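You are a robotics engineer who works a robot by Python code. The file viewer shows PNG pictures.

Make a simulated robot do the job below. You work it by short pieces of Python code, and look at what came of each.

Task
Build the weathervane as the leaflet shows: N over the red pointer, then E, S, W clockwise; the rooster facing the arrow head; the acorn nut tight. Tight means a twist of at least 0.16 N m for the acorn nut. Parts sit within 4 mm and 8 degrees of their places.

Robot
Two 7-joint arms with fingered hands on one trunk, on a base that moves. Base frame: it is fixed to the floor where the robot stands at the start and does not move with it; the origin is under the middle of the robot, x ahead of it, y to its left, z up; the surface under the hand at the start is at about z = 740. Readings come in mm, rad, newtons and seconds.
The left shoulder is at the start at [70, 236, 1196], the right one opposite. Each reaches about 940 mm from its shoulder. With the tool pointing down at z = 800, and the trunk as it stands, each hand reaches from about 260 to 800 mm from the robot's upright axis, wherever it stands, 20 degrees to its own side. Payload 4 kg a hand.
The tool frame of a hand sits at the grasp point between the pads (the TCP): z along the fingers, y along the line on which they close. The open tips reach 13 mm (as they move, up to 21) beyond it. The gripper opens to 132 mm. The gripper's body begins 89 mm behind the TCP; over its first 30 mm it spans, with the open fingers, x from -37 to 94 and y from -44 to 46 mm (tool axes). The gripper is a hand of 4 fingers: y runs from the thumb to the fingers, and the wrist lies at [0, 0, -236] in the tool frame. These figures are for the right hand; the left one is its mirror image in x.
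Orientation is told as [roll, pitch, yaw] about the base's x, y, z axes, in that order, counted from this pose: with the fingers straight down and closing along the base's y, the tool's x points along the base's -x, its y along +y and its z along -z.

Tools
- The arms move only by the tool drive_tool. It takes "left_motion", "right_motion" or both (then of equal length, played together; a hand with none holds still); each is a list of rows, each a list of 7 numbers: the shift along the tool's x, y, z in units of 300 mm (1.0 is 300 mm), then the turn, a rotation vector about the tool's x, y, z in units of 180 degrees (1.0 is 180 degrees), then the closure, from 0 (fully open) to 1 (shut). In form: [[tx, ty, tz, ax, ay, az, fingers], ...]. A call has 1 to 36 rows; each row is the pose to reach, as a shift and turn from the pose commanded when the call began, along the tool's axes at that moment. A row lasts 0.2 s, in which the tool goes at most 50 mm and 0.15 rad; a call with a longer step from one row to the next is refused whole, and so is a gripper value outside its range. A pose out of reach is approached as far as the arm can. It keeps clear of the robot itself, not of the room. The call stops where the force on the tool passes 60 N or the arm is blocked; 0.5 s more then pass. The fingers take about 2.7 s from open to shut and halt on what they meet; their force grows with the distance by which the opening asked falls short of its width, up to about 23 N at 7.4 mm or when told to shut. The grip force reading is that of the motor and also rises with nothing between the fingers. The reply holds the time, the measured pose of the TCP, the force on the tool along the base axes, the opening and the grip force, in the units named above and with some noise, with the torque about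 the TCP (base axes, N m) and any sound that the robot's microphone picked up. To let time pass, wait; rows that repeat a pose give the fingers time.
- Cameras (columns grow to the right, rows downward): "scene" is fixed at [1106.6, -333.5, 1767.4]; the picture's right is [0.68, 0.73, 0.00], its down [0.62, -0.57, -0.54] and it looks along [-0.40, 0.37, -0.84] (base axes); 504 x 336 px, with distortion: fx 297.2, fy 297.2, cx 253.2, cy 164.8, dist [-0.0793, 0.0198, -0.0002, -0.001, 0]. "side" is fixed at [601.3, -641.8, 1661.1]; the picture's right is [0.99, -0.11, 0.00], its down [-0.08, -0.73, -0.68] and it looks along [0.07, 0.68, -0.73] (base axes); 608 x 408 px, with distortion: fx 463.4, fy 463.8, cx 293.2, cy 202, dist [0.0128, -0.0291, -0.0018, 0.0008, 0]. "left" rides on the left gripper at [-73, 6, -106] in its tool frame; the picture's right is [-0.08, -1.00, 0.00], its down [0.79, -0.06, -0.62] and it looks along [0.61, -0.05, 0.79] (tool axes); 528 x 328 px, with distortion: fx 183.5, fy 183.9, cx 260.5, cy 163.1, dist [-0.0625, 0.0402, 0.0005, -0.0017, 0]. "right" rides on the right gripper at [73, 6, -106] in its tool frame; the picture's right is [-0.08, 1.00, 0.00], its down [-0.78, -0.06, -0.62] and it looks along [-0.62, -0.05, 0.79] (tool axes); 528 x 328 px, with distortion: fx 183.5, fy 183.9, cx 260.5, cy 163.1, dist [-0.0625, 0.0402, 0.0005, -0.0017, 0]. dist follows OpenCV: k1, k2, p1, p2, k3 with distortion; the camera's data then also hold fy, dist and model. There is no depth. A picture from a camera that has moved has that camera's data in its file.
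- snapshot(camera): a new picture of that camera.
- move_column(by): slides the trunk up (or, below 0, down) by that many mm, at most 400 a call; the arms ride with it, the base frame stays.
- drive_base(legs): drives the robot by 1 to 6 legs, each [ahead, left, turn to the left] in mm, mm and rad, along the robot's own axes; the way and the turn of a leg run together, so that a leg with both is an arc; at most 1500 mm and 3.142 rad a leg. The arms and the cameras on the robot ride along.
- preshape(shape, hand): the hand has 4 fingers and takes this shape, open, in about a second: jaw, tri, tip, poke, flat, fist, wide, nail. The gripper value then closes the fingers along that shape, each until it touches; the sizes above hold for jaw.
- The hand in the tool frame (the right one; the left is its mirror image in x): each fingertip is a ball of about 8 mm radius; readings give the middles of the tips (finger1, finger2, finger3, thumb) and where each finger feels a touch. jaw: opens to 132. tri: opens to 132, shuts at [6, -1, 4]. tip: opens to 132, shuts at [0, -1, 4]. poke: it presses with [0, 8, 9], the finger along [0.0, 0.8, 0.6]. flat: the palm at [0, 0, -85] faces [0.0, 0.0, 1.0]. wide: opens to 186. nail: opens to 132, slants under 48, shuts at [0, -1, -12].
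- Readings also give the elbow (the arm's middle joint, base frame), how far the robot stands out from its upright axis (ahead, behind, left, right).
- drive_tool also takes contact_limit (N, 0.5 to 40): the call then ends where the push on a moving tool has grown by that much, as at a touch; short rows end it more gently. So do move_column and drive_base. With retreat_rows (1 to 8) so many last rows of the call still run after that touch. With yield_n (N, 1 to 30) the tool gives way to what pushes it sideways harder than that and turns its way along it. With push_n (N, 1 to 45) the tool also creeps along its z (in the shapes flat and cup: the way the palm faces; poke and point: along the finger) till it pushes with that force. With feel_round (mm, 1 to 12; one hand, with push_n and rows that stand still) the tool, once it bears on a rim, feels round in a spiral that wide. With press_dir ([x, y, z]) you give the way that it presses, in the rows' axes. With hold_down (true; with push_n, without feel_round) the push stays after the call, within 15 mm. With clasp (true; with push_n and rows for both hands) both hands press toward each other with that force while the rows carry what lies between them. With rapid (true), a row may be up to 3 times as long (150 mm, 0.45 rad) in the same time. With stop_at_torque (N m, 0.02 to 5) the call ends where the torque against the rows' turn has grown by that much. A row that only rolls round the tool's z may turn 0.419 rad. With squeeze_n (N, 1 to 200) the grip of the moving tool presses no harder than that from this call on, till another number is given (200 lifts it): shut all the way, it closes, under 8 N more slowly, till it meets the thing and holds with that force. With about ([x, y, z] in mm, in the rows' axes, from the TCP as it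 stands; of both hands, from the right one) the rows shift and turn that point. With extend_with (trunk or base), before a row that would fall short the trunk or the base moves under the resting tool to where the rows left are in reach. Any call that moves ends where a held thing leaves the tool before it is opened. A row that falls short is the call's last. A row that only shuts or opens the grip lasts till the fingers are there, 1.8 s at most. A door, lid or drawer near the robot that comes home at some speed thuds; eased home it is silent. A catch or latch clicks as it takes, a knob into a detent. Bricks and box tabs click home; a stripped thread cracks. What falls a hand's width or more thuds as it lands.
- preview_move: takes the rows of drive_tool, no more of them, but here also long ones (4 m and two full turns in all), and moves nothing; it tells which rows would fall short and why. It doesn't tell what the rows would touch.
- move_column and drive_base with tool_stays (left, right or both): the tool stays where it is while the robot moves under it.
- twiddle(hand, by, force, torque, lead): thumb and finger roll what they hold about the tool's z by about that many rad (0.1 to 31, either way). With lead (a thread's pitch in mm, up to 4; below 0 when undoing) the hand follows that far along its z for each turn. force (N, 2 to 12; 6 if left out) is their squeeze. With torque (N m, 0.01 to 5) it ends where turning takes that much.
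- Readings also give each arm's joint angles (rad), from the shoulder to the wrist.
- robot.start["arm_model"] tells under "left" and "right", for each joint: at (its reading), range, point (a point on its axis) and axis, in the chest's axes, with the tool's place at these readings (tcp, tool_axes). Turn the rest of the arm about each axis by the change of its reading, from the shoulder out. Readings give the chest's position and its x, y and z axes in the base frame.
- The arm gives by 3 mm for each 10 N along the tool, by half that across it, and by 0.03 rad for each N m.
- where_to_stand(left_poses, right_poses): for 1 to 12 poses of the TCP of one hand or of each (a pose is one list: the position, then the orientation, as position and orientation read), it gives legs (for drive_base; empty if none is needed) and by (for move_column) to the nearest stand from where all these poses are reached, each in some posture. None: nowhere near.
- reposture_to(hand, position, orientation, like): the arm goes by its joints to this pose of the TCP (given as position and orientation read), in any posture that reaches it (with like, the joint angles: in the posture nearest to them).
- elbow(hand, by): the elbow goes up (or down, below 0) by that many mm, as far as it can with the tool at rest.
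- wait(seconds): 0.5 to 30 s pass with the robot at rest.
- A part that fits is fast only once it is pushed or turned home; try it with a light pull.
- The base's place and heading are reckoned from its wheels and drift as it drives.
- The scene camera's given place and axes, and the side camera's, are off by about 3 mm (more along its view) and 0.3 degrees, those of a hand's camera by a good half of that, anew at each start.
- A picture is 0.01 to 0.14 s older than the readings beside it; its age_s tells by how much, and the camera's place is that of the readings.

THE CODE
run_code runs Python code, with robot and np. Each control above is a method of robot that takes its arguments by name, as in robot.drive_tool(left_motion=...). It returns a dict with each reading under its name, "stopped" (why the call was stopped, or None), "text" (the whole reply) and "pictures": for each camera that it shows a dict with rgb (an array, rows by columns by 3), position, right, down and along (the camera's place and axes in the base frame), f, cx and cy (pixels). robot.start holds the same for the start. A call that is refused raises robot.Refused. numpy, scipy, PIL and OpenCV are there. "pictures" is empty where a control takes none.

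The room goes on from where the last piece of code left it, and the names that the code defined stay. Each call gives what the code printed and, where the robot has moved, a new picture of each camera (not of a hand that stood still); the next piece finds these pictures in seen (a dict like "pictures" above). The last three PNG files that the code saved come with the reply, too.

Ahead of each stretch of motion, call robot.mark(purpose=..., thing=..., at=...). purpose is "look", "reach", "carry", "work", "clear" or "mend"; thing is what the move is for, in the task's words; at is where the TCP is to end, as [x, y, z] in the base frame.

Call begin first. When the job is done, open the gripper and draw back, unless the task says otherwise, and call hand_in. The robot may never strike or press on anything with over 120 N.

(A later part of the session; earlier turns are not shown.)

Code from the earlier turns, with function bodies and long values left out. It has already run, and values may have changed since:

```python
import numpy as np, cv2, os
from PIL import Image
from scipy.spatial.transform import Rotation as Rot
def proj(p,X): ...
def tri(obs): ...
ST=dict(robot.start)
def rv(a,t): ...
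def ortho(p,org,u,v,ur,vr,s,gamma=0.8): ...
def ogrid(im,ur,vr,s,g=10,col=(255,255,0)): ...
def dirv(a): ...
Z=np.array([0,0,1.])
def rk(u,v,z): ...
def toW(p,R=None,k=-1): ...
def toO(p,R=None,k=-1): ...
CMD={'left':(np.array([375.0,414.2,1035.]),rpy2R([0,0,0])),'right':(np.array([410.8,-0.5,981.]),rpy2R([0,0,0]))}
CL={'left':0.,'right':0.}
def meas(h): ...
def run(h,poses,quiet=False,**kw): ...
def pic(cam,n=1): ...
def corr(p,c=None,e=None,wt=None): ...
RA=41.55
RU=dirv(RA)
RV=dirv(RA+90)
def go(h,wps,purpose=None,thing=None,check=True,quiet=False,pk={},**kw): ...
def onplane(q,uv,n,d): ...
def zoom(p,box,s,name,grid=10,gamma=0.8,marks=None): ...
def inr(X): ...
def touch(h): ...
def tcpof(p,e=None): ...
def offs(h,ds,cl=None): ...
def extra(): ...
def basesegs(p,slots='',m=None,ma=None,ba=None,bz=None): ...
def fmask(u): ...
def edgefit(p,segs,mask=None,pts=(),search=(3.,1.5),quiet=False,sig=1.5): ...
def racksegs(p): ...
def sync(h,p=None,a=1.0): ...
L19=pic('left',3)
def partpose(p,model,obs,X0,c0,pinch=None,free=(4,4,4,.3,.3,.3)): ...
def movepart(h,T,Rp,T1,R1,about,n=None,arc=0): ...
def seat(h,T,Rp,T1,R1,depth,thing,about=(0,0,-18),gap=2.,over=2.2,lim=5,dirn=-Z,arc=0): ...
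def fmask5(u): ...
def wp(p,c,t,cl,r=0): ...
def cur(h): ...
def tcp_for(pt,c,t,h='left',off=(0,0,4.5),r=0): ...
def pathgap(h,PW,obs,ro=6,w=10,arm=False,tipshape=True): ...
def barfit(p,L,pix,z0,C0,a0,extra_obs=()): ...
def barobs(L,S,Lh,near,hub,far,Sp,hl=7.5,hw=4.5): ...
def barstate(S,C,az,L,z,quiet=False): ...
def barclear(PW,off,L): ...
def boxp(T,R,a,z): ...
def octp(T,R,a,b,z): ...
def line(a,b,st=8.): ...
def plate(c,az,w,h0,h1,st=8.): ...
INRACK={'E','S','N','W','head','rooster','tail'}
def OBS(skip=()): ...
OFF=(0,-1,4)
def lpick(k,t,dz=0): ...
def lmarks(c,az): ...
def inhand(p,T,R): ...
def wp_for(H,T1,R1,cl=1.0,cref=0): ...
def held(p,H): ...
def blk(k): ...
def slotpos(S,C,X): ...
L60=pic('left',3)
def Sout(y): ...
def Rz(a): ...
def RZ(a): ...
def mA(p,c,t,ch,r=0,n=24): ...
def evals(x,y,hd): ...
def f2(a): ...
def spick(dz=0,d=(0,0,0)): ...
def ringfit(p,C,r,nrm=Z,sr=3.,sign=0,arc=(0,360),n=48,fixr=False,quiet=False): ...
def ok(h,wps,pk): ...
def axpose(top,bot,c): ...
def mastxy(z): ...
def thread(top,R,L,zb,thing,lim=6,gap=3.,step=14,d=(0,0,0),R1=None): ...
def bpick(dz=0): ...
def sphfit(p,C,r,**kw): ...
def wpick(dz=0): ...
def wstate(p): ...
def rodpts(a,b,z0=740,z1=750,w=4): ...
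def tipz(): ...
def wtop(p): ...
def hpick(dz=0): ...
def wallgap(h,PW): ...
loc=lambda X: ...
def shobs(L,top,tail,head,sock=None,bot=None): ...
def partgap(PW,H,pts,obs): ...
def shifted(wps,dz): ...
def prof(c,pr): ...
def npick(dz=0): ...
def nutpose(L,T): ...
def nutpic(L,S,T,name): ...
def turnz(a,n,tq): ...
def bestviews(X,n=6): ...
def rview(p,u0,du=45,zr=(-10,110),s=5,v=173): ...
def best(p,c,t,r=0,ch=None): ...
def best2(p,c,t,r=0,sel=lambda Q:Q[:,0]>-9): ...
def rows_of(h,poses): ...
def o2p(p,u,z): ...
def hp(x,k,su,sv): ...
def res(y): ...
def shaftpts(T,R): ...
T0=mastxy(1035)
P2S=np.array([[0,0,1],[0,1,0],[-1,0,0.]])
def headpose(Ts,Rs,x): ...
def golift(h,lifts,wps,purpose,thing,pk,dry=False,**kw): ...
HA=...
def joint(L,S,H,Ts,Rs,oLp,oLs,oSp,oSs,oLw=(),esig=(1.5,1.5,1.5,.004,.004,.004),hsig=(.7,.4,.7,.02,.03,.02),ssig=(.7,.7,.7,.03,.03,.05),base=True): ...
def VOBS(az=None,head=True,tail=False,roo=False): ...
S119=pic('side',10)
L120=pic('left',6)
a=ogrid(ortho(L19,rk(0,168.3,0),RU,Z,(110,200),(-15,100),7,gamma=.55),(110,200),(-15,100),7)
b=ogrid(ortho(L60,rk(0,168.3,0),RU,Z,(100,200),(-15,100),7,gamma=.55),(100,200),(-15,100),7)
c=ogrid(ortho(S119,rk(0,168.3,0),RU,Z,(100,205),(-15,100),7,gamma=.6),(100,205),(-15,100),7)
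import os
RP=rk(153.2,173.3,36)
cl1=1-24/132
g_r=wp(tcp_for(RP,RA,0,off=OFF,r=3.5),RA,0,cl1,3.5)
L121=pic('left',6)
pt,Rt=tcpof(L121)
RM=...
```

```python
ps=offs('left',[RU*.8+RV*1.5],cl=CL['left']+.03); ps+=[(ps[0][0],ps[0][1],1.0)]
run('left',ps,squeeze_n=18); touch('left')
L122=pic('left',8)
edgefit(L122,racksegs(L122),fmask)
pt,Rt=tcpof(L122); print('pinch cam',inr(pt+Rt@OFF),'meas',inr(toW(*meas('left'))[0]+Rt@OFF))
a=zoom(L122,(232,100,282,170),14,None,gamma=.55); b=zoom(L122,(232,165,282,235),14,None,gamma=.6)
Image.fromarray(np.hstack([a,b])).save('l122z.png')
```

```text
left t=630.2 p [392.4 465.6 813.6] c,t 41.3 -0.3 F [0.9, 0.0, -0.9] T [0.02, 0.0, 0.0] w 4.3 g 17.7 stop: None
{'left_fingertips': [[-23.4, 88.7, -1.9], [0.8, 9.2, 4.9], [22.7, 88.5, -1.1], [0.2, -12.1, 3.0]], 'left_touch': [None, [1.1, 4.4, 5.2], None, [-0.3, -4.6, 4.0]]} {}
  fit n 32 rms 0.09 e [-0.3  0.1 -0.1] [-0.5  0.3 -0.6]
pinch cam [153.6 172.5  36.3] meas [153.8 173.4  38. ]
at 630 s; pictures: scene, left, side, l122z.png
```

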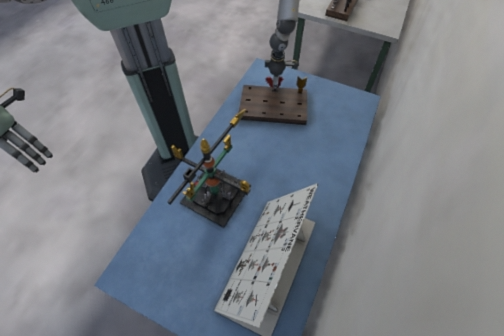

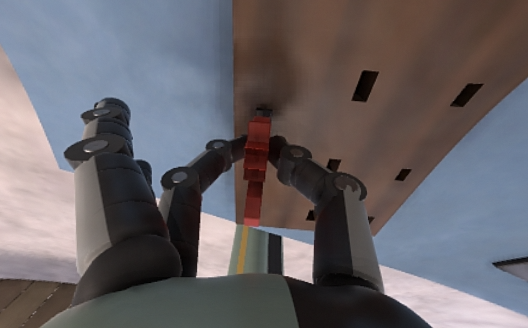

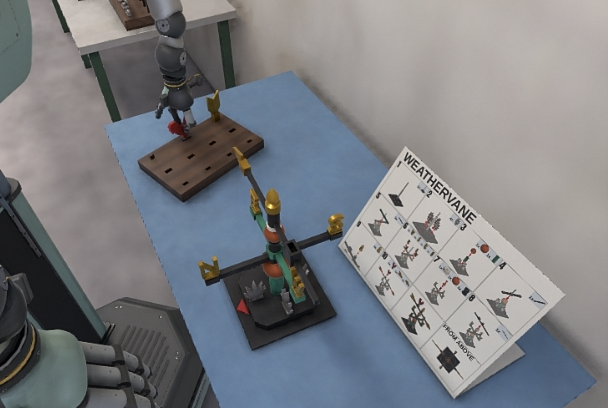

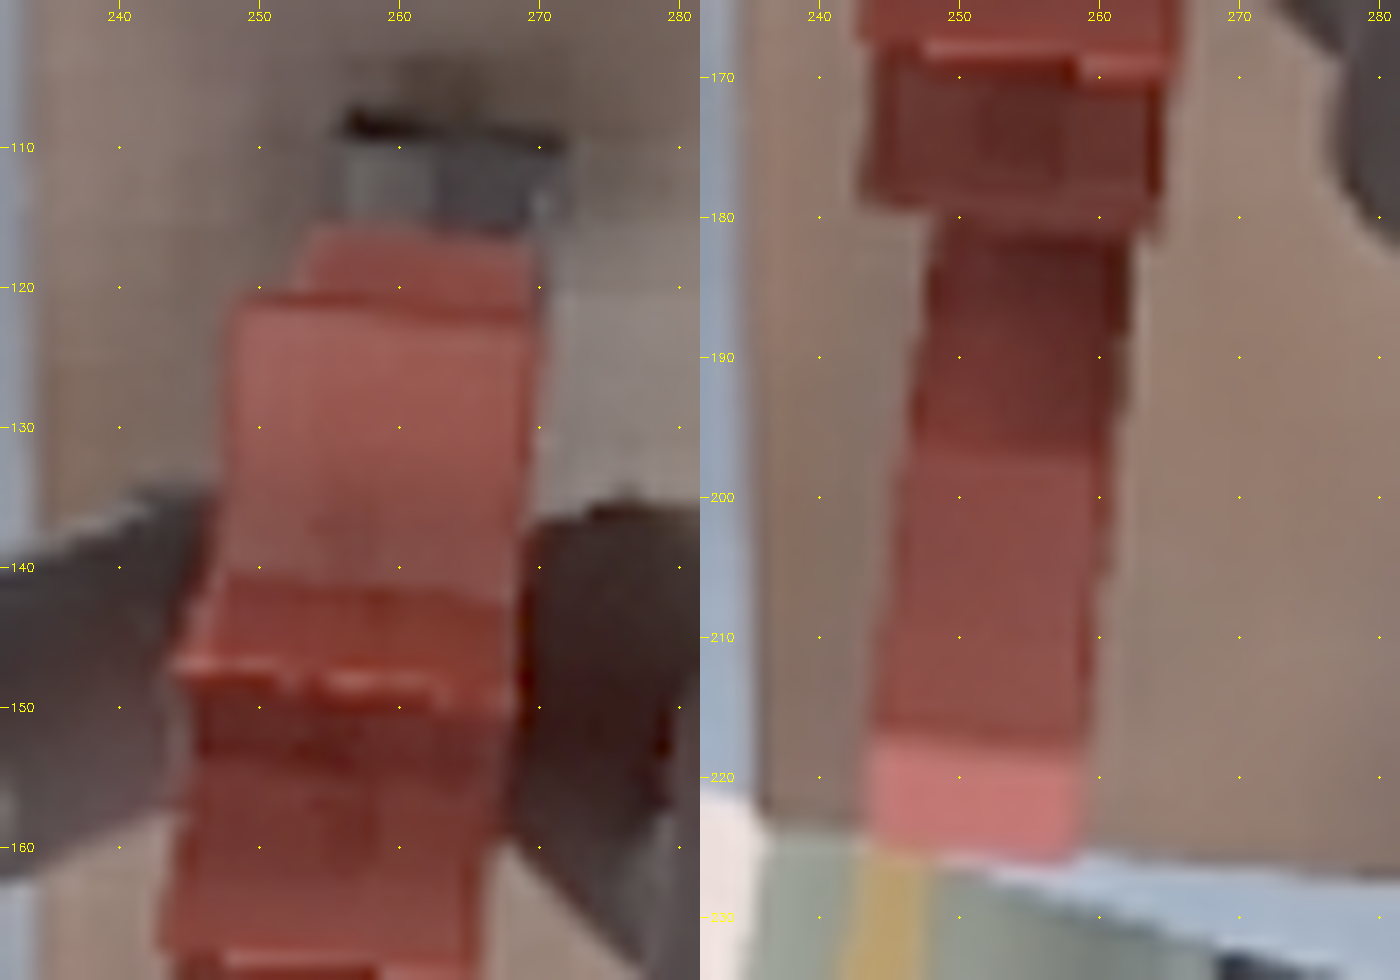

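```python
F20={'beak':[(256.8,92.8),(272.2,94.2)],'c1':[(254.8,109.3),(270.3,110.8)],'c2':[(253.8,124.2),(269.3,125.3)],'c3':[(253.2,134.7),(267.5,136)],'t1':[(250.8,175),(263,176)],'t2':[(250.2,184),(262.7,185)]}
F21={'beak':[(247.2,115.8),(269.3,117.8)],'c1':[(243.5,141.8),(267.2,144.5)],'c2':[(242,162.3),(265.6,164.8)],'c3':[(242.2,175.5),(263.8,177.3)],'t1':[(242.8,216),(258.4,217.7)],'t2':[(242.3,224),(257.6,225.6)]}
F22={'beak':[(248.2,120.8),(270,123)],'c1':[(244,146.5),(268.2,149.5)],'c2':[(242.8,167.2),(266,169.8)],'c3':[(243,179),(264.4,181.6)],'t1':[(243.6,216.7),(259,218.2)],'t2':[(243.2,225),(258.2,226.5)],'ft':[(256,109.2),(271.9,110.8)]}
RW={}
for k in F20:
    for i in (0,1):
        X,rs=tri([(corr(L120),F20[k][i]),(corr(L121),F21[k][i])]); RW[k,i]=inr(X); print(k,i,RW[k,i],np.round(rs,1).tolist())
for h in (5,6.5): print('foot',h,[inr(onplane(corr(L121),uv,Z,rk(0,0,h)[2])) for uv in [(253.8,108.6),(270,110.3)]])
# foot corners from the side-on picture L19
for h in (5,6.5): print('foot19',h,[inr(onplane(corr(L19),proj(corr(L19),rk(u,168.3,z))[0],Z,rk(0,0,h)[2])) for u,z in [(138,2.6),(167.8,2.6),(173,23.8)]])
```

```text
beak 0 [192.2 177.9  74.3] [[-0.1, -0.0], [0.1, 0.0]]
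beak 1 [192.2 168.6  74.2] [[-0.2, -0.0], [0.3, 0.0]]
c1 0 [185.7 177.9  84.4] [[-0.1, -0.0], [0.2, 0.1]]
c1 1 [186.  168.7  85.1] [[0.1, 0.0], [-0.1, -0.0]]
c2 0 [177.4 178.   86.9] [[-0.3, -0.1], [0.5, 0.1]]
c2 1 [178.1 168.5  87.9] [[0.0, 0.0], [-0.0, -0.0]]
c3 0 [170.2 177.9  87. ] [[-0.2, -0.0], [0.2, 0.1]]
c3 1 [170.  168.7  86.6] [[0.2, 0.0], [-0.3, -0.0]]
t1 0 [127.9 178.4  77.7] [[0.0, 0.0], [-0.0, -0.0]]
t1 1 [128.8 168.6  78.5] [[-0.1, -0.0], [0.1, 0.0]]
t2 0 [115.  178.8  75.1] [[-0.1, -0.0], [0.2, 0.0]]
t2 1 [116.  168.2  75.9] [[-0.4, -0.0], [0.5, 0.1]]
foot 5 [array([167.6, 180.1,   5. ]), array([167.5, 167.1,   5. ])]
foot 6.5 [array([168.2, 180. ,   6.5]), array([168.1, 167.1,   6.5])]
foot19 5 [array([139.2, 167.1,   5. ]), array([168.4, 167.1,   5. ]), array([167.9, 179.7,   5. ])]
foot19 6.5 [array([139.9, 166.3,   6.5]), array([168.8, 166.3,   6.5]), array([168.3, 178.8,   6.5])]
at 630 s; pictures: none, as the robot has not moved
```

```python
RO0=np.array([153.7,173.4,5.3])
RMD={}
for k in F20:
    m=(RW[k,0]+RW[k,1])/2-RO0
    for i in (0,1): RMD[k,i]=(m[0],m[1]+(4.75 if i==0 else -4.75),m[2])
RMD['ft',0]=(14.1,6.6,0); RMD['ft',1]=(14.1,-6.4,0)
Tr,Rr=partpose(L122,RMD,{(k,i):F22[k][i] for k in F22 for i in (0,1)},rk(*RO0),RA,free=(1,1,1,.03,.03,.04))
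HR=inhand(L122,Tr,Rr); print(inr(Tr))
S122=pic('side',10); SC22=pic('scene',8)
Rs0=RZ(106.8)@rv([0,1,0],np.radians(.8))
def vanepts(T,R): return np.r_[shaftpts(T,R),(HA@P2S.T+[142,0,-28.3])@R.T+T]
a=zoom(S122,(225,140,265,190),14,None,marks=proj(corr(S122),vanepts(T0,Rs0)),gamma=.7); b=zoom(S122,(275,232,325,310),9,None,marks=proj(corr(S122),vanepts(T0,Rs0)),gamma=.7)
c=zoom(SC22,(160,105,255,210),7,None,marks=proj(corr(SC22),vanepts(T0,Rs0)),gamma=.7)
Image.fromarray(np.hstack([a[:700],b[:700],c[:700]])).save('sh122.png')
T1=T0+Rs0@np.array([-88.3-10,0,-4+50]); w1=wp_for(HR,T1,RZ(106.8),1.0,108); print(np.round(w1,1))
p0=cur('left'); print(p0)
wps=[wp(p0[:3]+Z*75,p0[3],p0[4],1,p0[6]),wp((560,300,1040),62,0,1,3.5),wp((700,0,1150),92,0,1,3.5),wp(np.array(w1[:3])+Z*25+dirv(18)*25,w1[3],w1[4],1,w1[6]),w1]
pk=dict(ease=2.5,blend=[28,120,120,30],v=40,w=7)
INRACK.discard('rooster')
PW,t=golift('left',[2,6,12,19,27],wps,'carry','rooster',pk,dry=True); print(len(PW),t)
print(pathgap('left',PW,np.r_[OBS(),VOBS()])); print(partgap(PW,HR,[(0,0,-25),(14,0,0),(-14,0,0),(38,0,68),(-48,0,60),(-30,0,32),(24,0,32)],np.r_[OBS(),VOBS()]))
```

```text
resid [[-0.1, -0.3], [0.7, -0.1], [0.1, 0.6], [-0.2, 0.1], [0.1, -0.2], [-0.2, -0.4], [-0.2, 0.2], [-0.2, -0.1], [0.1, 0.3], [-0.2, 0.5], [0.8, -0.4], [-0.4, -0.3], [-0.3, 0.1], [0.0, 0.2]] sd [0.2 0.2 0.2] [0.1 0.1 0.1]
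  rot deg (part axes) [-0.8 -1.2 -0.1] pinch in part [-0.6  0.4 30.9]
[154.9 172.6   5.5]
[ 6.5000e+02 -1.7820e+02  1.1172e+03  1.0670e+02 -1.4000e+00  1.0000e+00
  4.3000e+00]
[ 3.91583263e+02  4.66708407e+02  8.11561619e+02  4.14462822e+01
 -2.95942387e-16  1.00000000e+00  3.50000000e+00]
30 every row is in reach
[31, 35, 40, 47, 54, 61, 66, 69, 83, 96, 117, 144, 166, 148, 126, 99, 79, 72, 72, 72, 77, 90, 80, 53, 45, 46, 57, 70, 67, 66]
[56, 55, 55, 56, 56, 57, 65, 74, 89, 111, 140, 172, 168, 138, 112, 94, 80, 70, 72, 77, 85, 99, 95, 78, 64, 55, 58, 47, 28, 22]
at 630 s; pictures: scene, side, sh122.png
```

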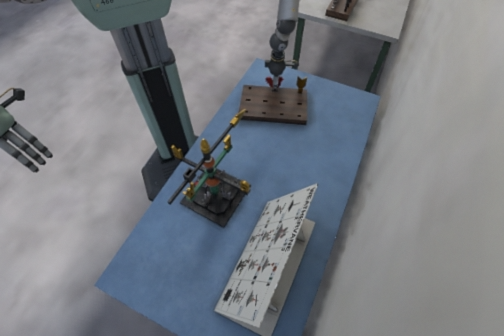

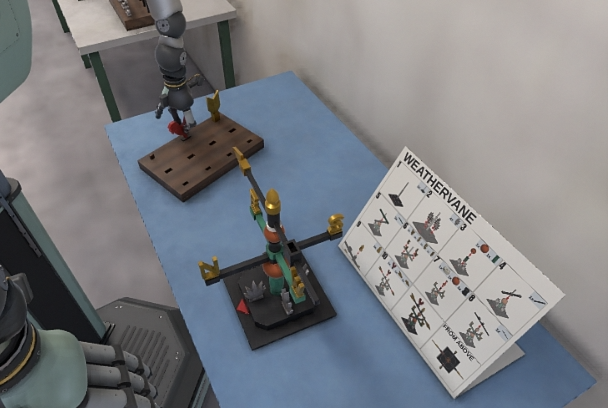

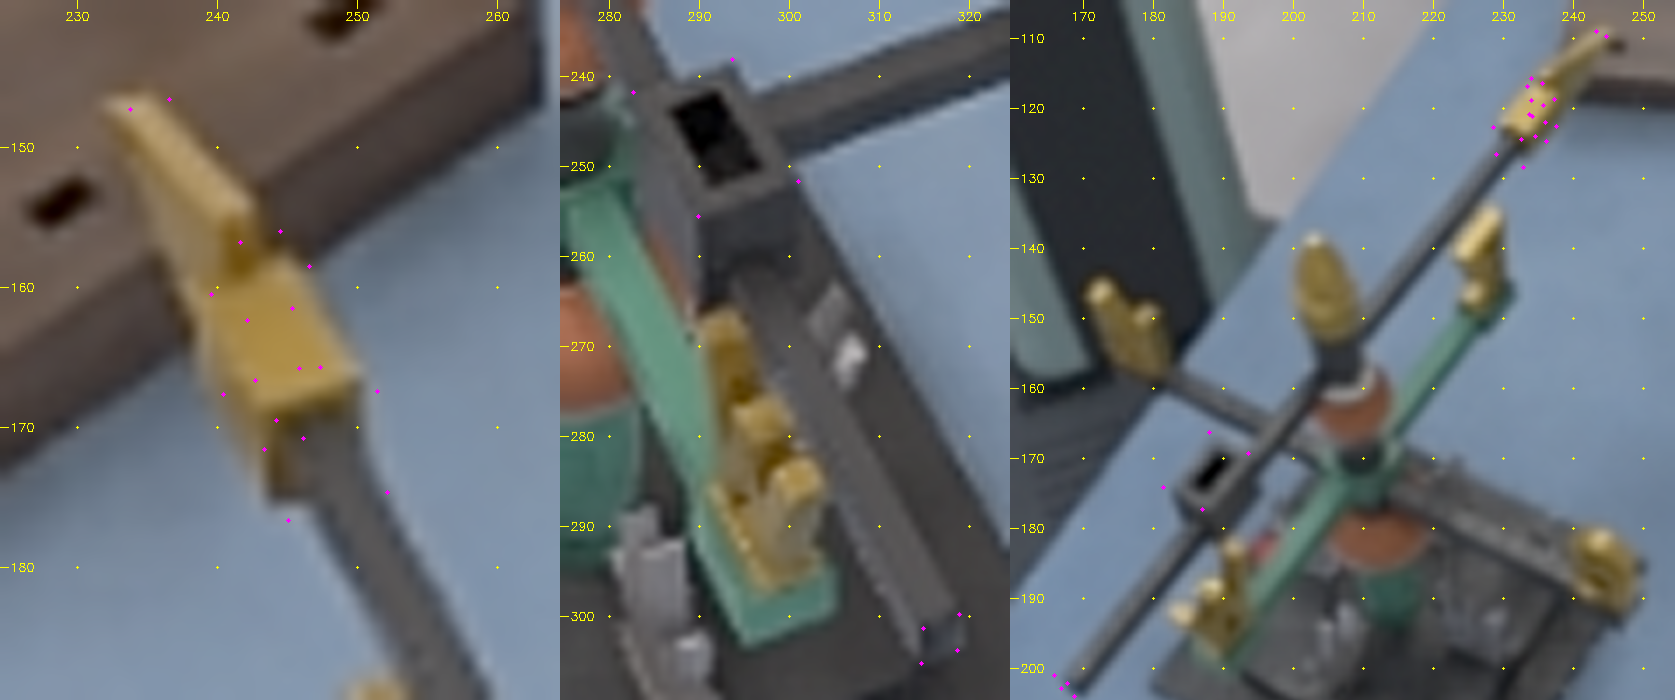

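```python
golift('left',[2,6,12,19,27],wps,'carry','rooster',pk)
extra(); print(ST['left_joint angles'],ST['chest position'])
L123=pic('left',8); S123=pic('side',10)
edgefit(L123,basesegs(L123,''),fmask)
print(tcpof(L123)[0].round(1),toW(*meas('left'))[0].round(1),toW(*CMD['left'])[0].round(1))
Rs0=RZ(107.2); Tr,Rr=held(L123,HR)
def sockpts(T,R): return np.array([(x,y,-4) for x in(-72.4,-104.2) for y in(-10.2,10.2)]+[(x,y,-4) for x in(-77.8,-98.8) for y in(-5.5,5.5)])@R.T+T
RA_=np.array(list(RMD.values())+[(a,b,c) for a in(-10,10) for b in(-5,5) for c in(-23,)]+[(-14.1,b,0) for b in(-6.5,6.5)])
mk=np.r_[RA_@Rr.T+Tr,sockpts(T0,Rs0)]
a=zoom(L123,(235,50,290,130),12,None,gamma=.55,marks=proj(corr(L123),mk)); b=zoom(S123,(270,195,322,264),14,None,gamma=.6,marks=proj(corr(S123),mk))
Image.fromarray(np.hstack([a[:960],b[:960]])).save('m123.png')
a=zoom(L123,(232,115,282,175),14,None,gamma=.55,marks=proj(corr(L123),mk)); b=zoom(L123,(232,175,282,235),14,None,gamma=.6,marks=proj(corr(L123),mk))
Image.fromarray(np.hstack([a,b])).save('m123b.png')
```

```text
left t=637.1 p [ 650.  -180.  1121.1] c,t 106.7 -1.5 F [-0.1, -0.8, -0.9] T [-0.01, -0.01, -0.02] w 4.1 g 17.9 stop: None
    []
[1.829, 0.054, -1.972, 1.215, -1.248, 0.436, 0.239] [98.7, 21.4, 1414.0]
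  fit n 47 rms 0.12 e [-0.3  0.9  0.3] [-1.6 -0.3 -0.3]
[ 651.2 -179.7 1120.2] [ 650.  -180.  1121.1] [ 650.  -178.2 1117.2]
at 637 s; pictures: scene, left, side, m123.png, m123b.png
```

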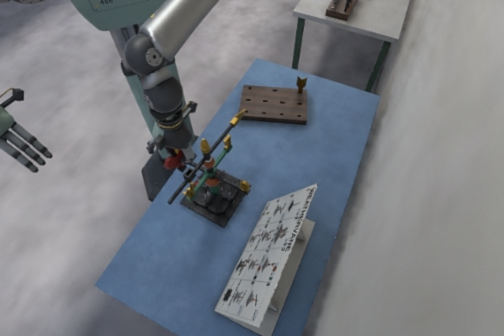

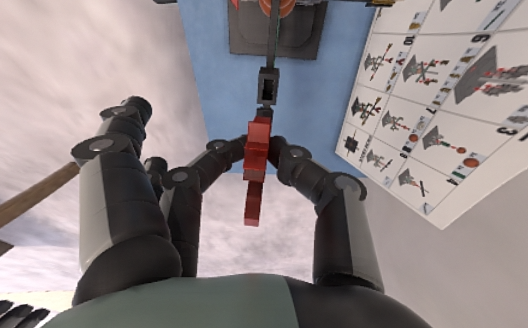

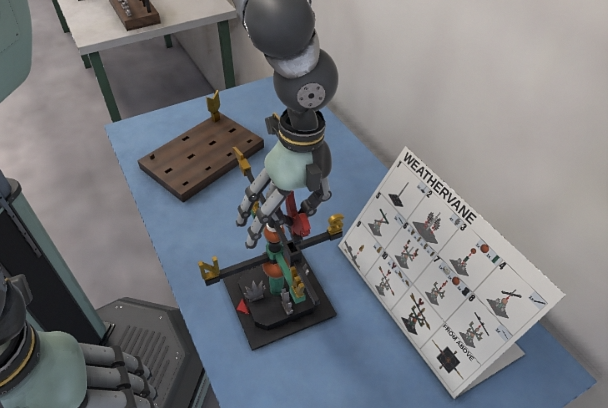

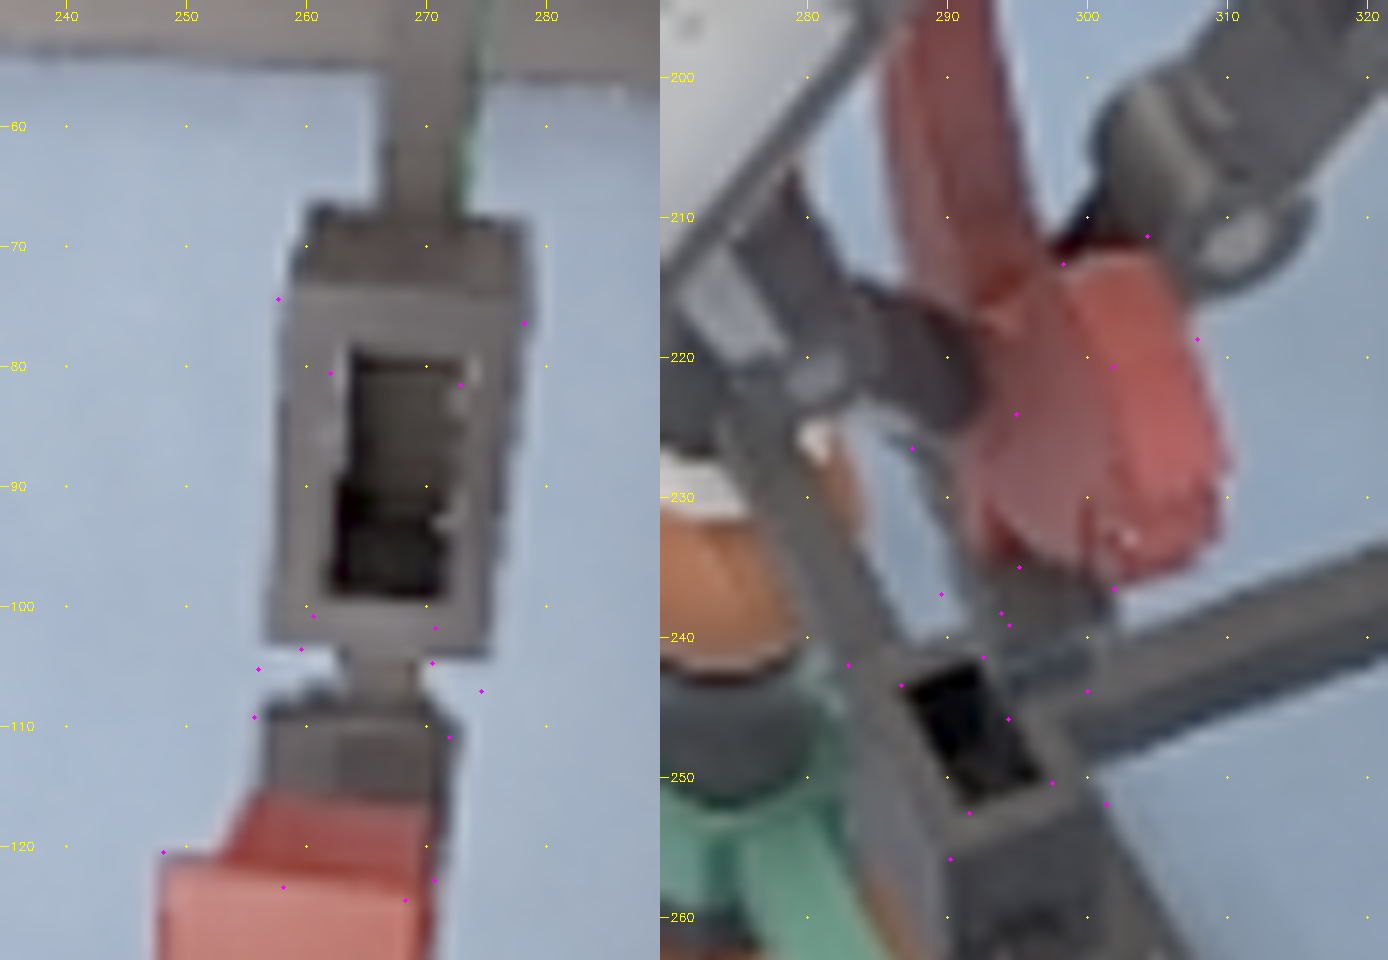

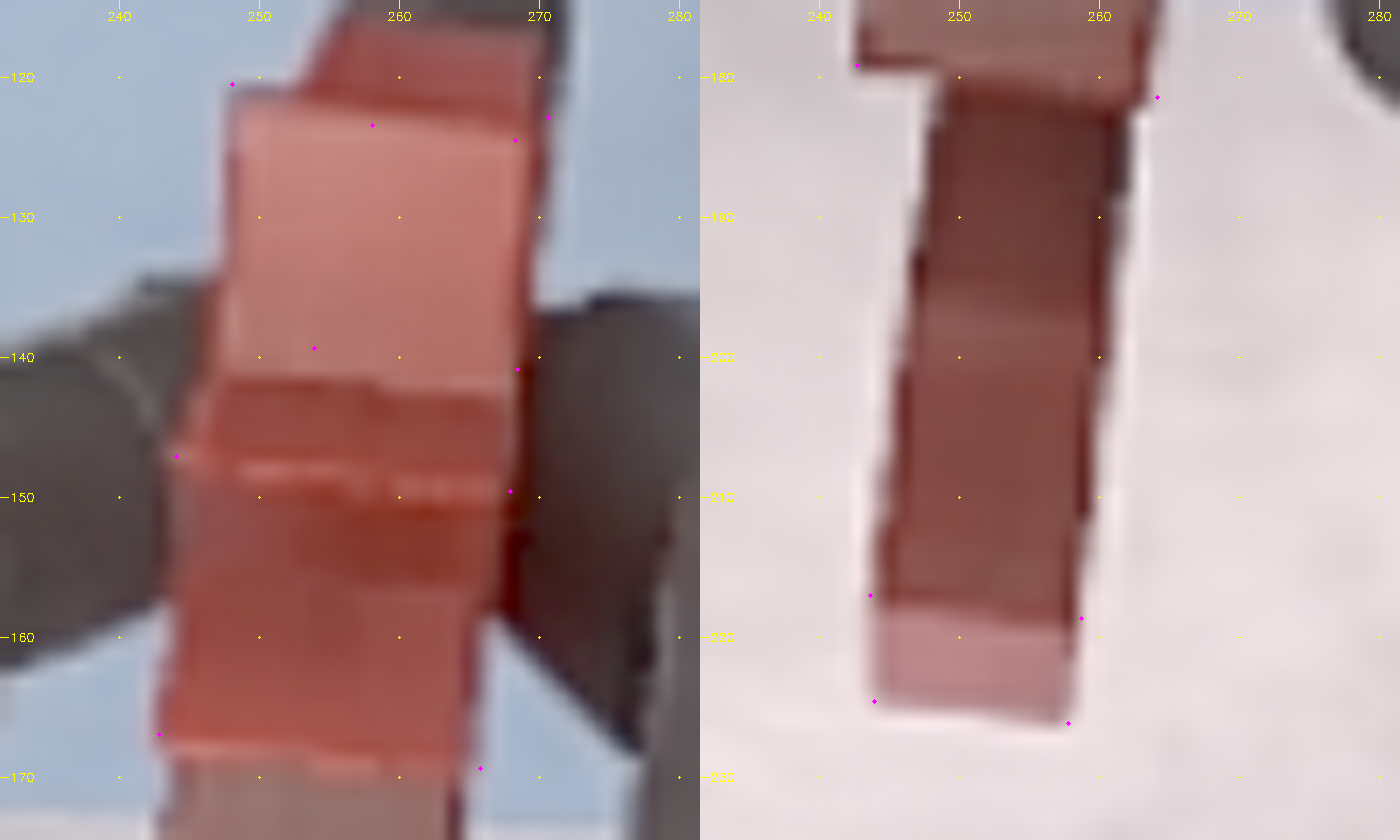

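```python
F23={'beak':[(247.8,120.9),(269.8,123.2)],'c1':[(243.6,147),(267.8,150)],'c2':[(242.6,167.7),(265.2,170.2)],'c3':[(242.4,179.5),(263.8,182.2)],'t1':[(243.6,217.5),(258.6,219.1)],'t2':[(243.4,225.2),(258,226.7)],'ft':[(256.3,109.2),(272.6,110.8)]}
oLp=[(RMD[k,i],F23[k][i],.5) for k in F23 for i in (0,1)]
oLs=[((-72.4,0,-4),(268.8,73.35),(.3,.5)),((-104.2,0,-4),(266.1,103.85),(.3,.5)),((-77.8,0,-4),(268.75,78.8),(.3,.5)),((-98.8,0,-4),(266.7,99.45),(.3,.5)),((-40,0,-22.3),proj(corr(L123),T0+Rs0@[-40,0,-22.3])[0]+[0.6,0],(1.5,50))]
oSp=[(S123,np.mean([RMD['t1',0],RMD['t1',1]],0),(301.3,212.6),.7)]
oSs=[(S123,(-88.3,0,-4),(291.7,246.8),.3),(S122,(-190.2,0,-28.3),(316.0,301.7),.6),(S122,(142,0,-18.3),(246.3,167.3),.7),(SC22,(-190.2,0,-28.3),(168.5,202.5),.8)]
HR2,Tr,Rr,Ts3,Rs3=joint(L123,None,HR,T0,Rs0,oLp,oLs,oSp,oSs,esig=(1,1,1,.002,.002,.002),hsig=(.4,.3,.4,.01,.015,.01),ssig=(.7,.7,1.,.03,.03,.05))
print('rooster vs shaft',np.degrees(Rot.from_matrix(Rs3.T@Rr).as_rotvec()).round(1),'shaft',np.degrees(Rot.from_matrix(RZ(108).T@Rs3).as_rotvec()).round(2))
mk=np.r_[RA_@Rr.T+Tr,sockpts(Ts3,Rs3)]
a=zoom(L123,(235,50,290,130),12,None,gamma=.55,marks=proj(corr(L123),mk)); b=zoom(S123,(275,215,312,264),20,None,gamma=.5,marks=proj(corr(S123),mk))
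Image.fromarray(np.hstack([a[:960],b[:960]])).save('m123c.png')
SC23=pic('scene',10); zoom(SC23,(155,135,205,190),18,'m123d.png',gamma=.5,marks=proj(corr(SC23),mk))
```

```text
Lp [[-0.0, -0.1], [0.6, 0.0], [-0.0, 0.5], [-0.3, 0.1], [-0.2, -0.3], [0.2, -0.2], [-0.1, 0.1], [-0.0, -0.2], [-0.1, -0.1], [0.1, -0.0], [0.5, -0.2], [-0.3, -0.2], [-0.2, 0.2], [-0.3, 0.3]]
  Ls [[0.1, -0.1], [0.1, 0.3], [-0.4, 0.1], [-0.1, -0.1], [-0.1, -2.5]]
  Lw []
  Sp [[-0.3, -0.1]]
  Ss [[0.2, -0.2], [0.8, 0.9], [0.4, -0.2], [0.0, 0.3]]
  e [-1.   1.2  0.5] [-0.7  0.5  0.5] inhand d [-0.1 -0.1 -0.4] [ 0.3 -0.1 -0.1] shaft d [-0.3  1.6 -0.5] [ 1.2 -0.4  0.1]
  part origin in shaft [-100.85    1.59   51.98] sd [0.63 1.45 0.9 ] tcp [ 650.7 -180.1 1120.2]
rooster vs shaft [-1.7  0.4 -0.5] shaft [ 1.19 -0.46 -0.69]
at 637 s; pictures: m123c.png, m123d.png
```

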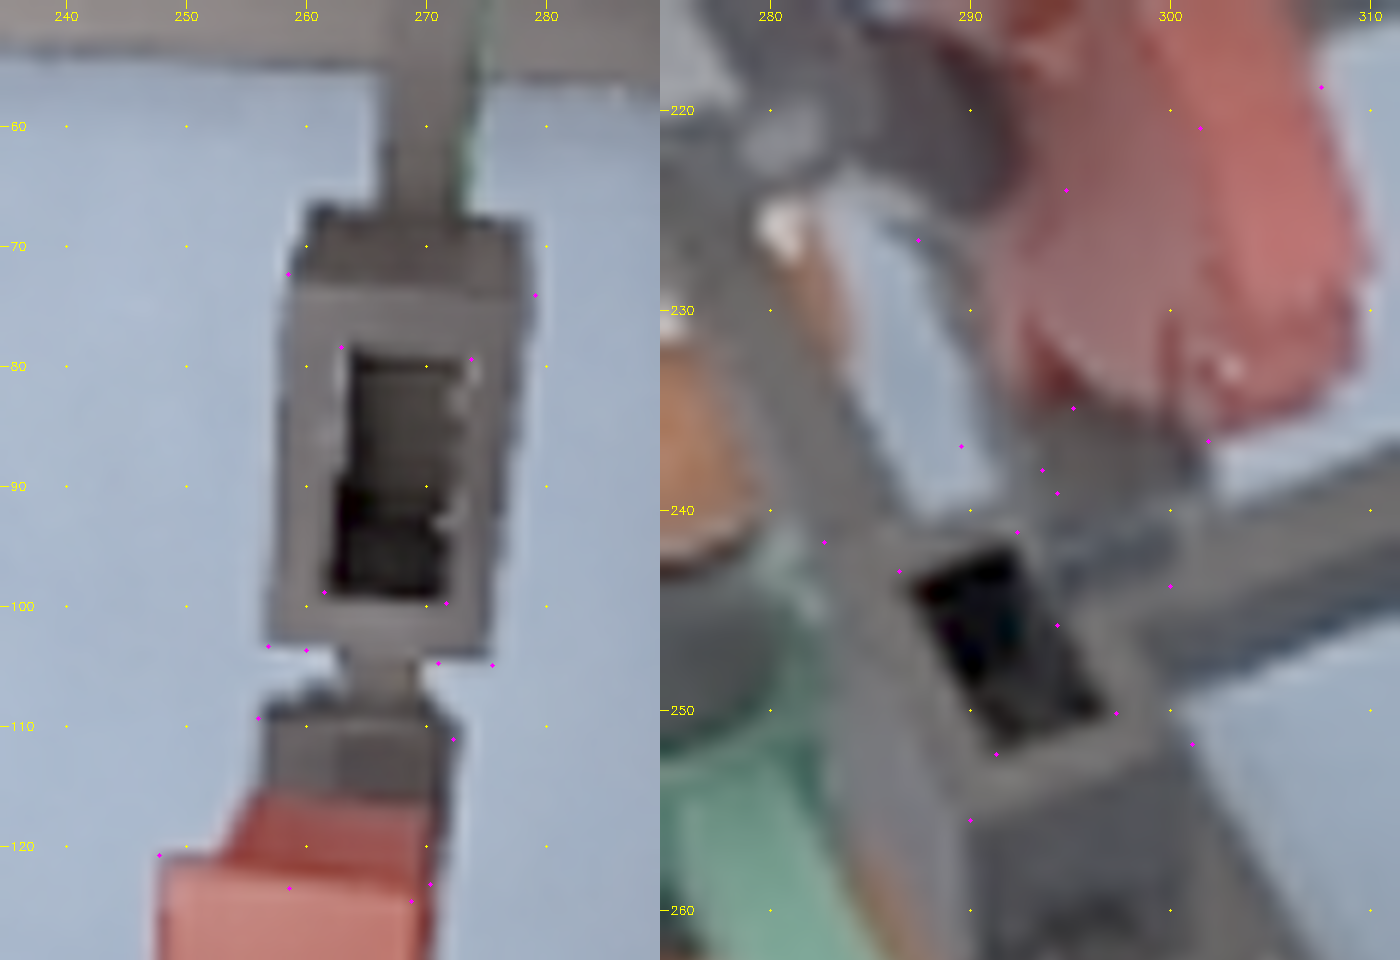

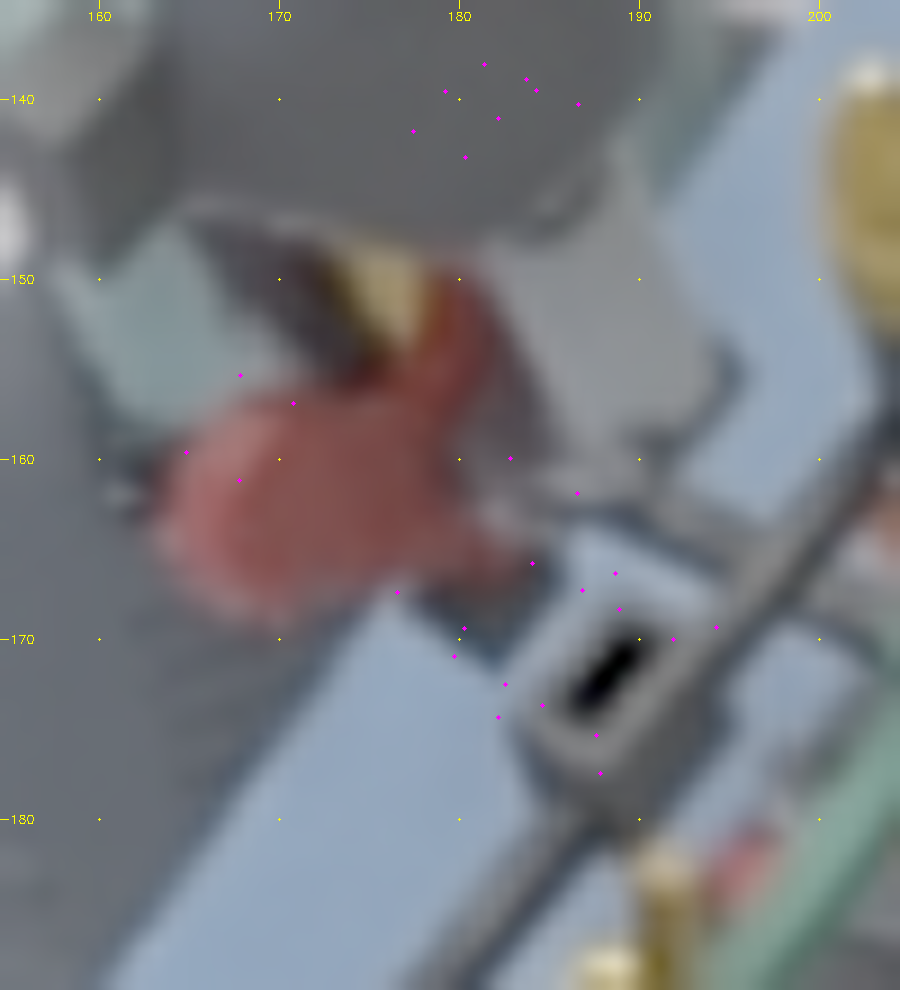

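```python
q=corr(L123); n=Rs3[:,0]
print('far wall foot',(Rs3.T@(onplane(q,(267.2,90.3),n,n@(Ts3+Rs3@[-98.8,0,0]))-Ts3)).round(1))
n=Rr[:,0]; print('tab near edge',(Rr.T@(onplane(q,(262,106.6),n,n@(Tr+Rr@[10,0,0]))-Tr)).round(1))
sync('left',L123)
Rt_=Rs3@rv([1,0,0],np.radians(-.7)); SK=Ts3+Rs3@np.array([-88.3,0,-4])
T1=SK+Rt_[:,2]*(19+5)
ps=movepart('left',Tr,Rr,T1,Rt_,(0,0,-19),n=6); ps+=[ps[-1]]
robot.mark(purpose='carry',thing='rooster',at=[float(a) for a in toO(ps[-1][0]-Z*20)])
run('left',ps); extra()
L124=pic('left',8); S124=pic('side',10)
pt,Rt=tcpof(L124,L123['e']); Tr4,Rr4=pt+Rt@HR2[0],Rt@HR2[1]; print((Rt_.T@(Tr4-SK)).round(1))
RA_=np.array(list(RMD.values())+[(a,b,c) for a in(-10,10) for b in(-4.5,4.5) for c in(-19,)]+[(-14.1,b,0) for b in(-6.5,6.5)])
mk=np.r_[RA_@Rr4.T+Tr4,sockpts(Ts3,Rs3)]
a=zoom(L124,(235,70,290,140),14,None,gamma=.5,marks=proj(corr(L124,e=L123['e']),mk)); b=zoom(S124,(275,215,312,264),20,None,gamma=.5,marks=proj(corr(S124),mk))
Image.fromarray(np.hstack([a[:960],b[:960]])).save('m124.png')
```

```text
far wall foot [-98.8   0.  -33.5]
tab near edge [ 10.    2.8 -16.8]
  sync [ 0.5 -1.9  3.3] [ 0.1 -4.1 -0.2]
left t=639.5 p [ 646.3 -166.  1089.6] c,t 107.1 -1.2 F [0.2, 0.4, -1.2] T [-0.01, 0.02, -0.03] w 4.1 g 17.8 stop: None
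    []
[ 1.   2.9 25.6]
at 640 s; pictures: scene, left, side, m124.png
```

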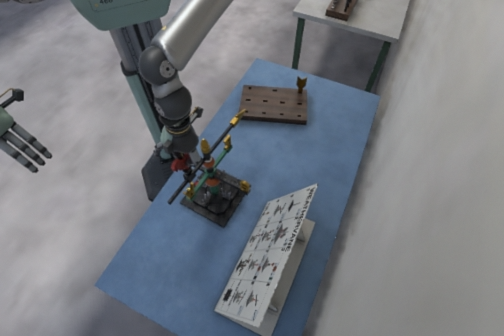

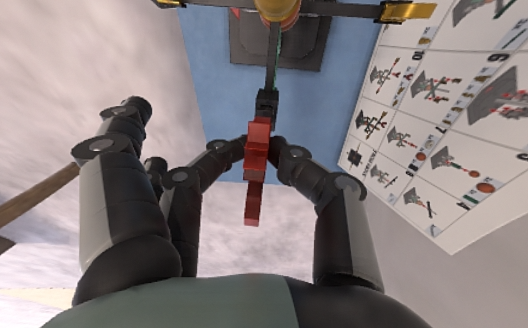

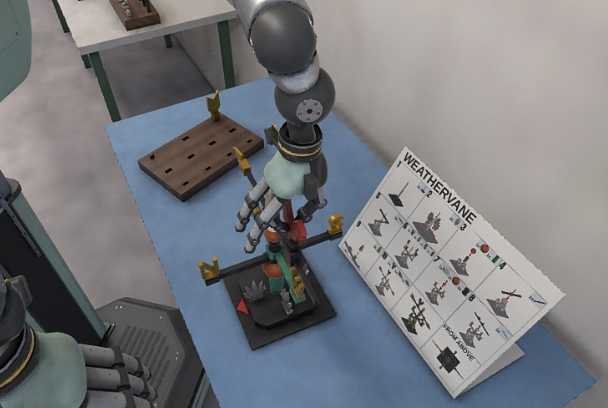

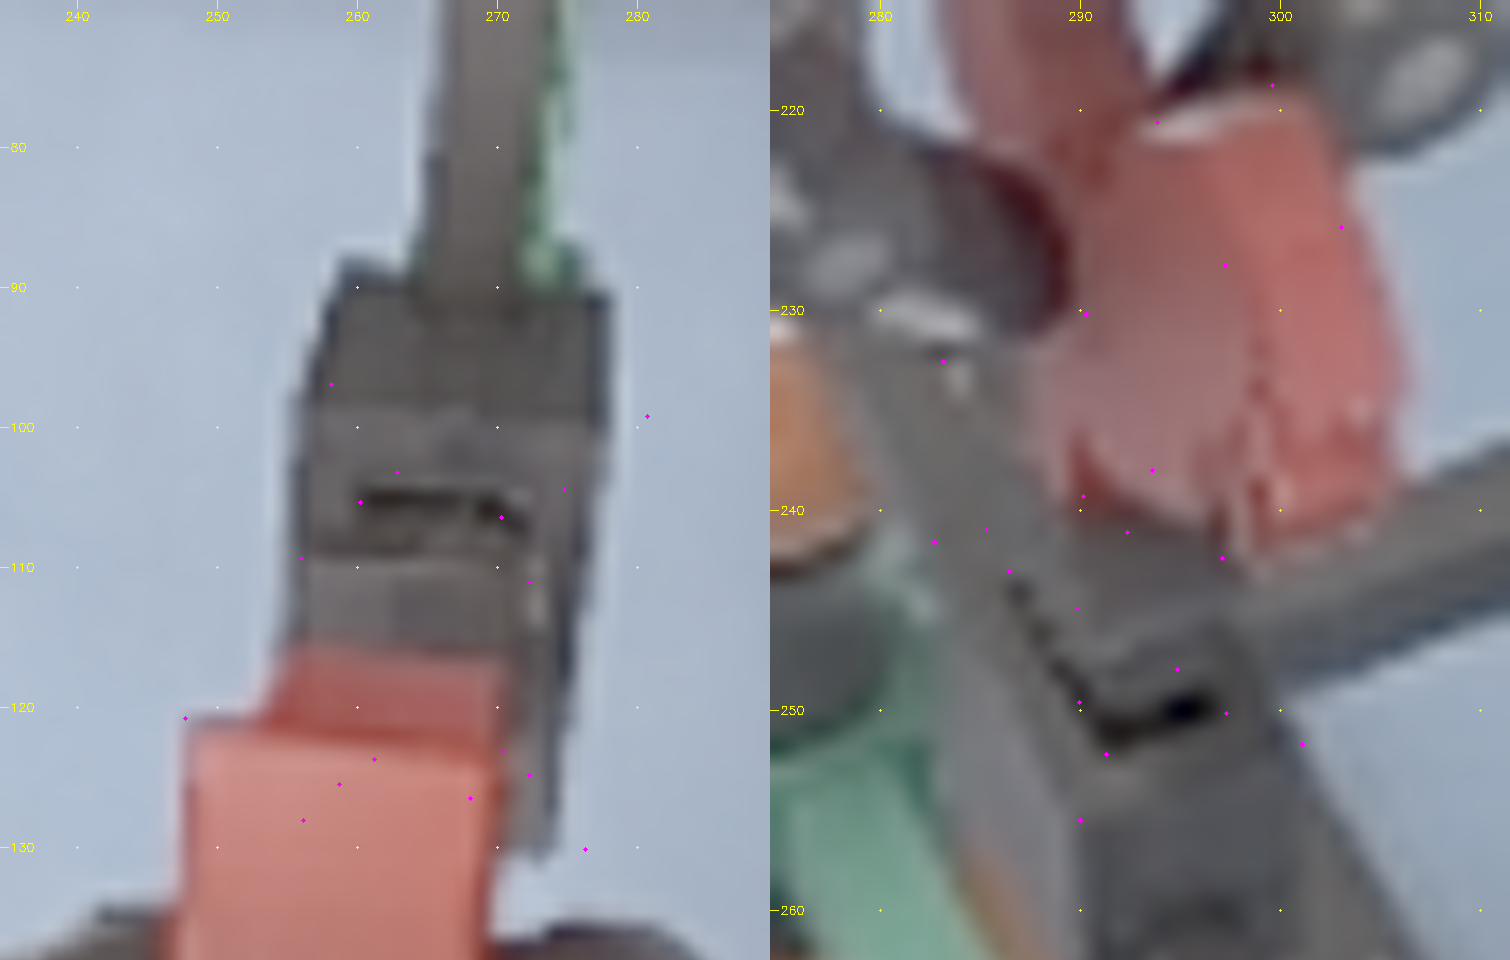

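```python
oLs=[((-72.4,0,-4),(266.9,99.0),(.3,.5)),((-104.2,-10,-4),(274,131.3),(.6,.6)),((-77.8,0,-4),(266.3,104.7),(.5,.5))]
oSp=[(S124,np.mean([RMD['t1',0],RMD['t1',1]],0),(297.4,220.3),.6),(S124,np.mean([RMD['t2',0],RMD['t2',1]],0),(301.2,227.2),1.2)]
oSs=[(S123,(-88.3,0,-4),(291.7,246.8),.3)]
HR3,Tr,Rr,Ts4,Rs4=joint(L124,None,HR2,Ts3,Rs3,oLp,oLs,oSp,oSs,esig=(1.5,1.5,1.5,.003,.003,.003),hsig=(.2,.2,.2,.005,.005,.005),ssig=(.4,.4,.6,.005,.005,.01))
SK=Ts4+Rs4@np.array([-88.3,0,-4]); print('tab end vs slot',(Rt_.T@(Tr+Rr@[0,0,-18]-SK)).round(2),'rot',np.degrees(Rot.from_matrix(Rt_.T@Rr).as_rotvec()).round(1))
```

```text
Lp [[-0.0, -0.1], [0.6, 0.0], [-0.0, 0.5], [-0.3, 0.1], [-0.2, -0.3], [0.2, -0.2], [-0.1, 0.1], [-0.0, -0.2], [-0.1, -0.1], [0.0, 0.0], [0.4, -0.2], [-0.3, -0.1], [-0.2, 0.2], [-0.2, 0.3]]
  Ls [[0.1, 0.0], [-0.2, -0.2], [0.1, 0.1]]
  Lw []
  Sp [[0.3, -0.5], [-0.1, -0.3]]
  Ss [[-0.1, -0.1]]
  e [0.8 0.3 1.3] [ 0.2  1.2 -0.2] inhand d [-0. -0. -0.] [ 0. -0.  0.] shaft d [-0.1 -0.1  0. ] [ 0.   0.  -0.2]
  part origin in shaft [-86.79   0.96  20.26] sd [0.45 0.32 0.8 ] tcp [ 646.6 -166.7 1088.6]
tab end vs slot [1.44 0.68 6.27] rot [ 0.1  0.2 -0. ]
at 640 s; pictures: none, as the robot has not moved
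```

```python
T1=SK+Rt_[:,2]*3.3
pA=toW(*meas('left'))[0]
seat('left',Tr,Rr,T1,Rt_,15,'rooster',about=(0,0,-18),gap=3.,over=4.5,lim=4,dirn=-Rt_[:,2])
print('moved',(Rt_.T@(toW(*meas('left'))[0]-pA)).round(1))
L125=pic('left',8); S125=pic('side',10)
a=zoom(L125,(235,70,290,140),14,None,gamma=.5); b=zoom(S125,(270,220,330,315),10,None,gamma=.5)
Image.fromarray(np.hstack([a[:950],b[:950]])).save('m125.png')
```

```text
left t=642.3 p [ 648.9 -168.3 1067.2] c,t 107.1 -0.8 F [-0.9, -0.9, 1.1] T [-0.04, -0.02, 0.04] w 4.4 g 18.0 stop: stopped in row 11 (left hand): the force on the tool changed by as much as was asked; the commanded pose now lies on the row's line, as far along as the tool got
    ["stopped in row 11 (left hand): the force on the tool changed by as much as was asked; the commanded pose now lies on the row's line, as far along as the tool got"]
  left to go -0.4
moved [ -3.1  -2.  -22.4]
at 642 s; pictures: scene, left, side, m125.png
```

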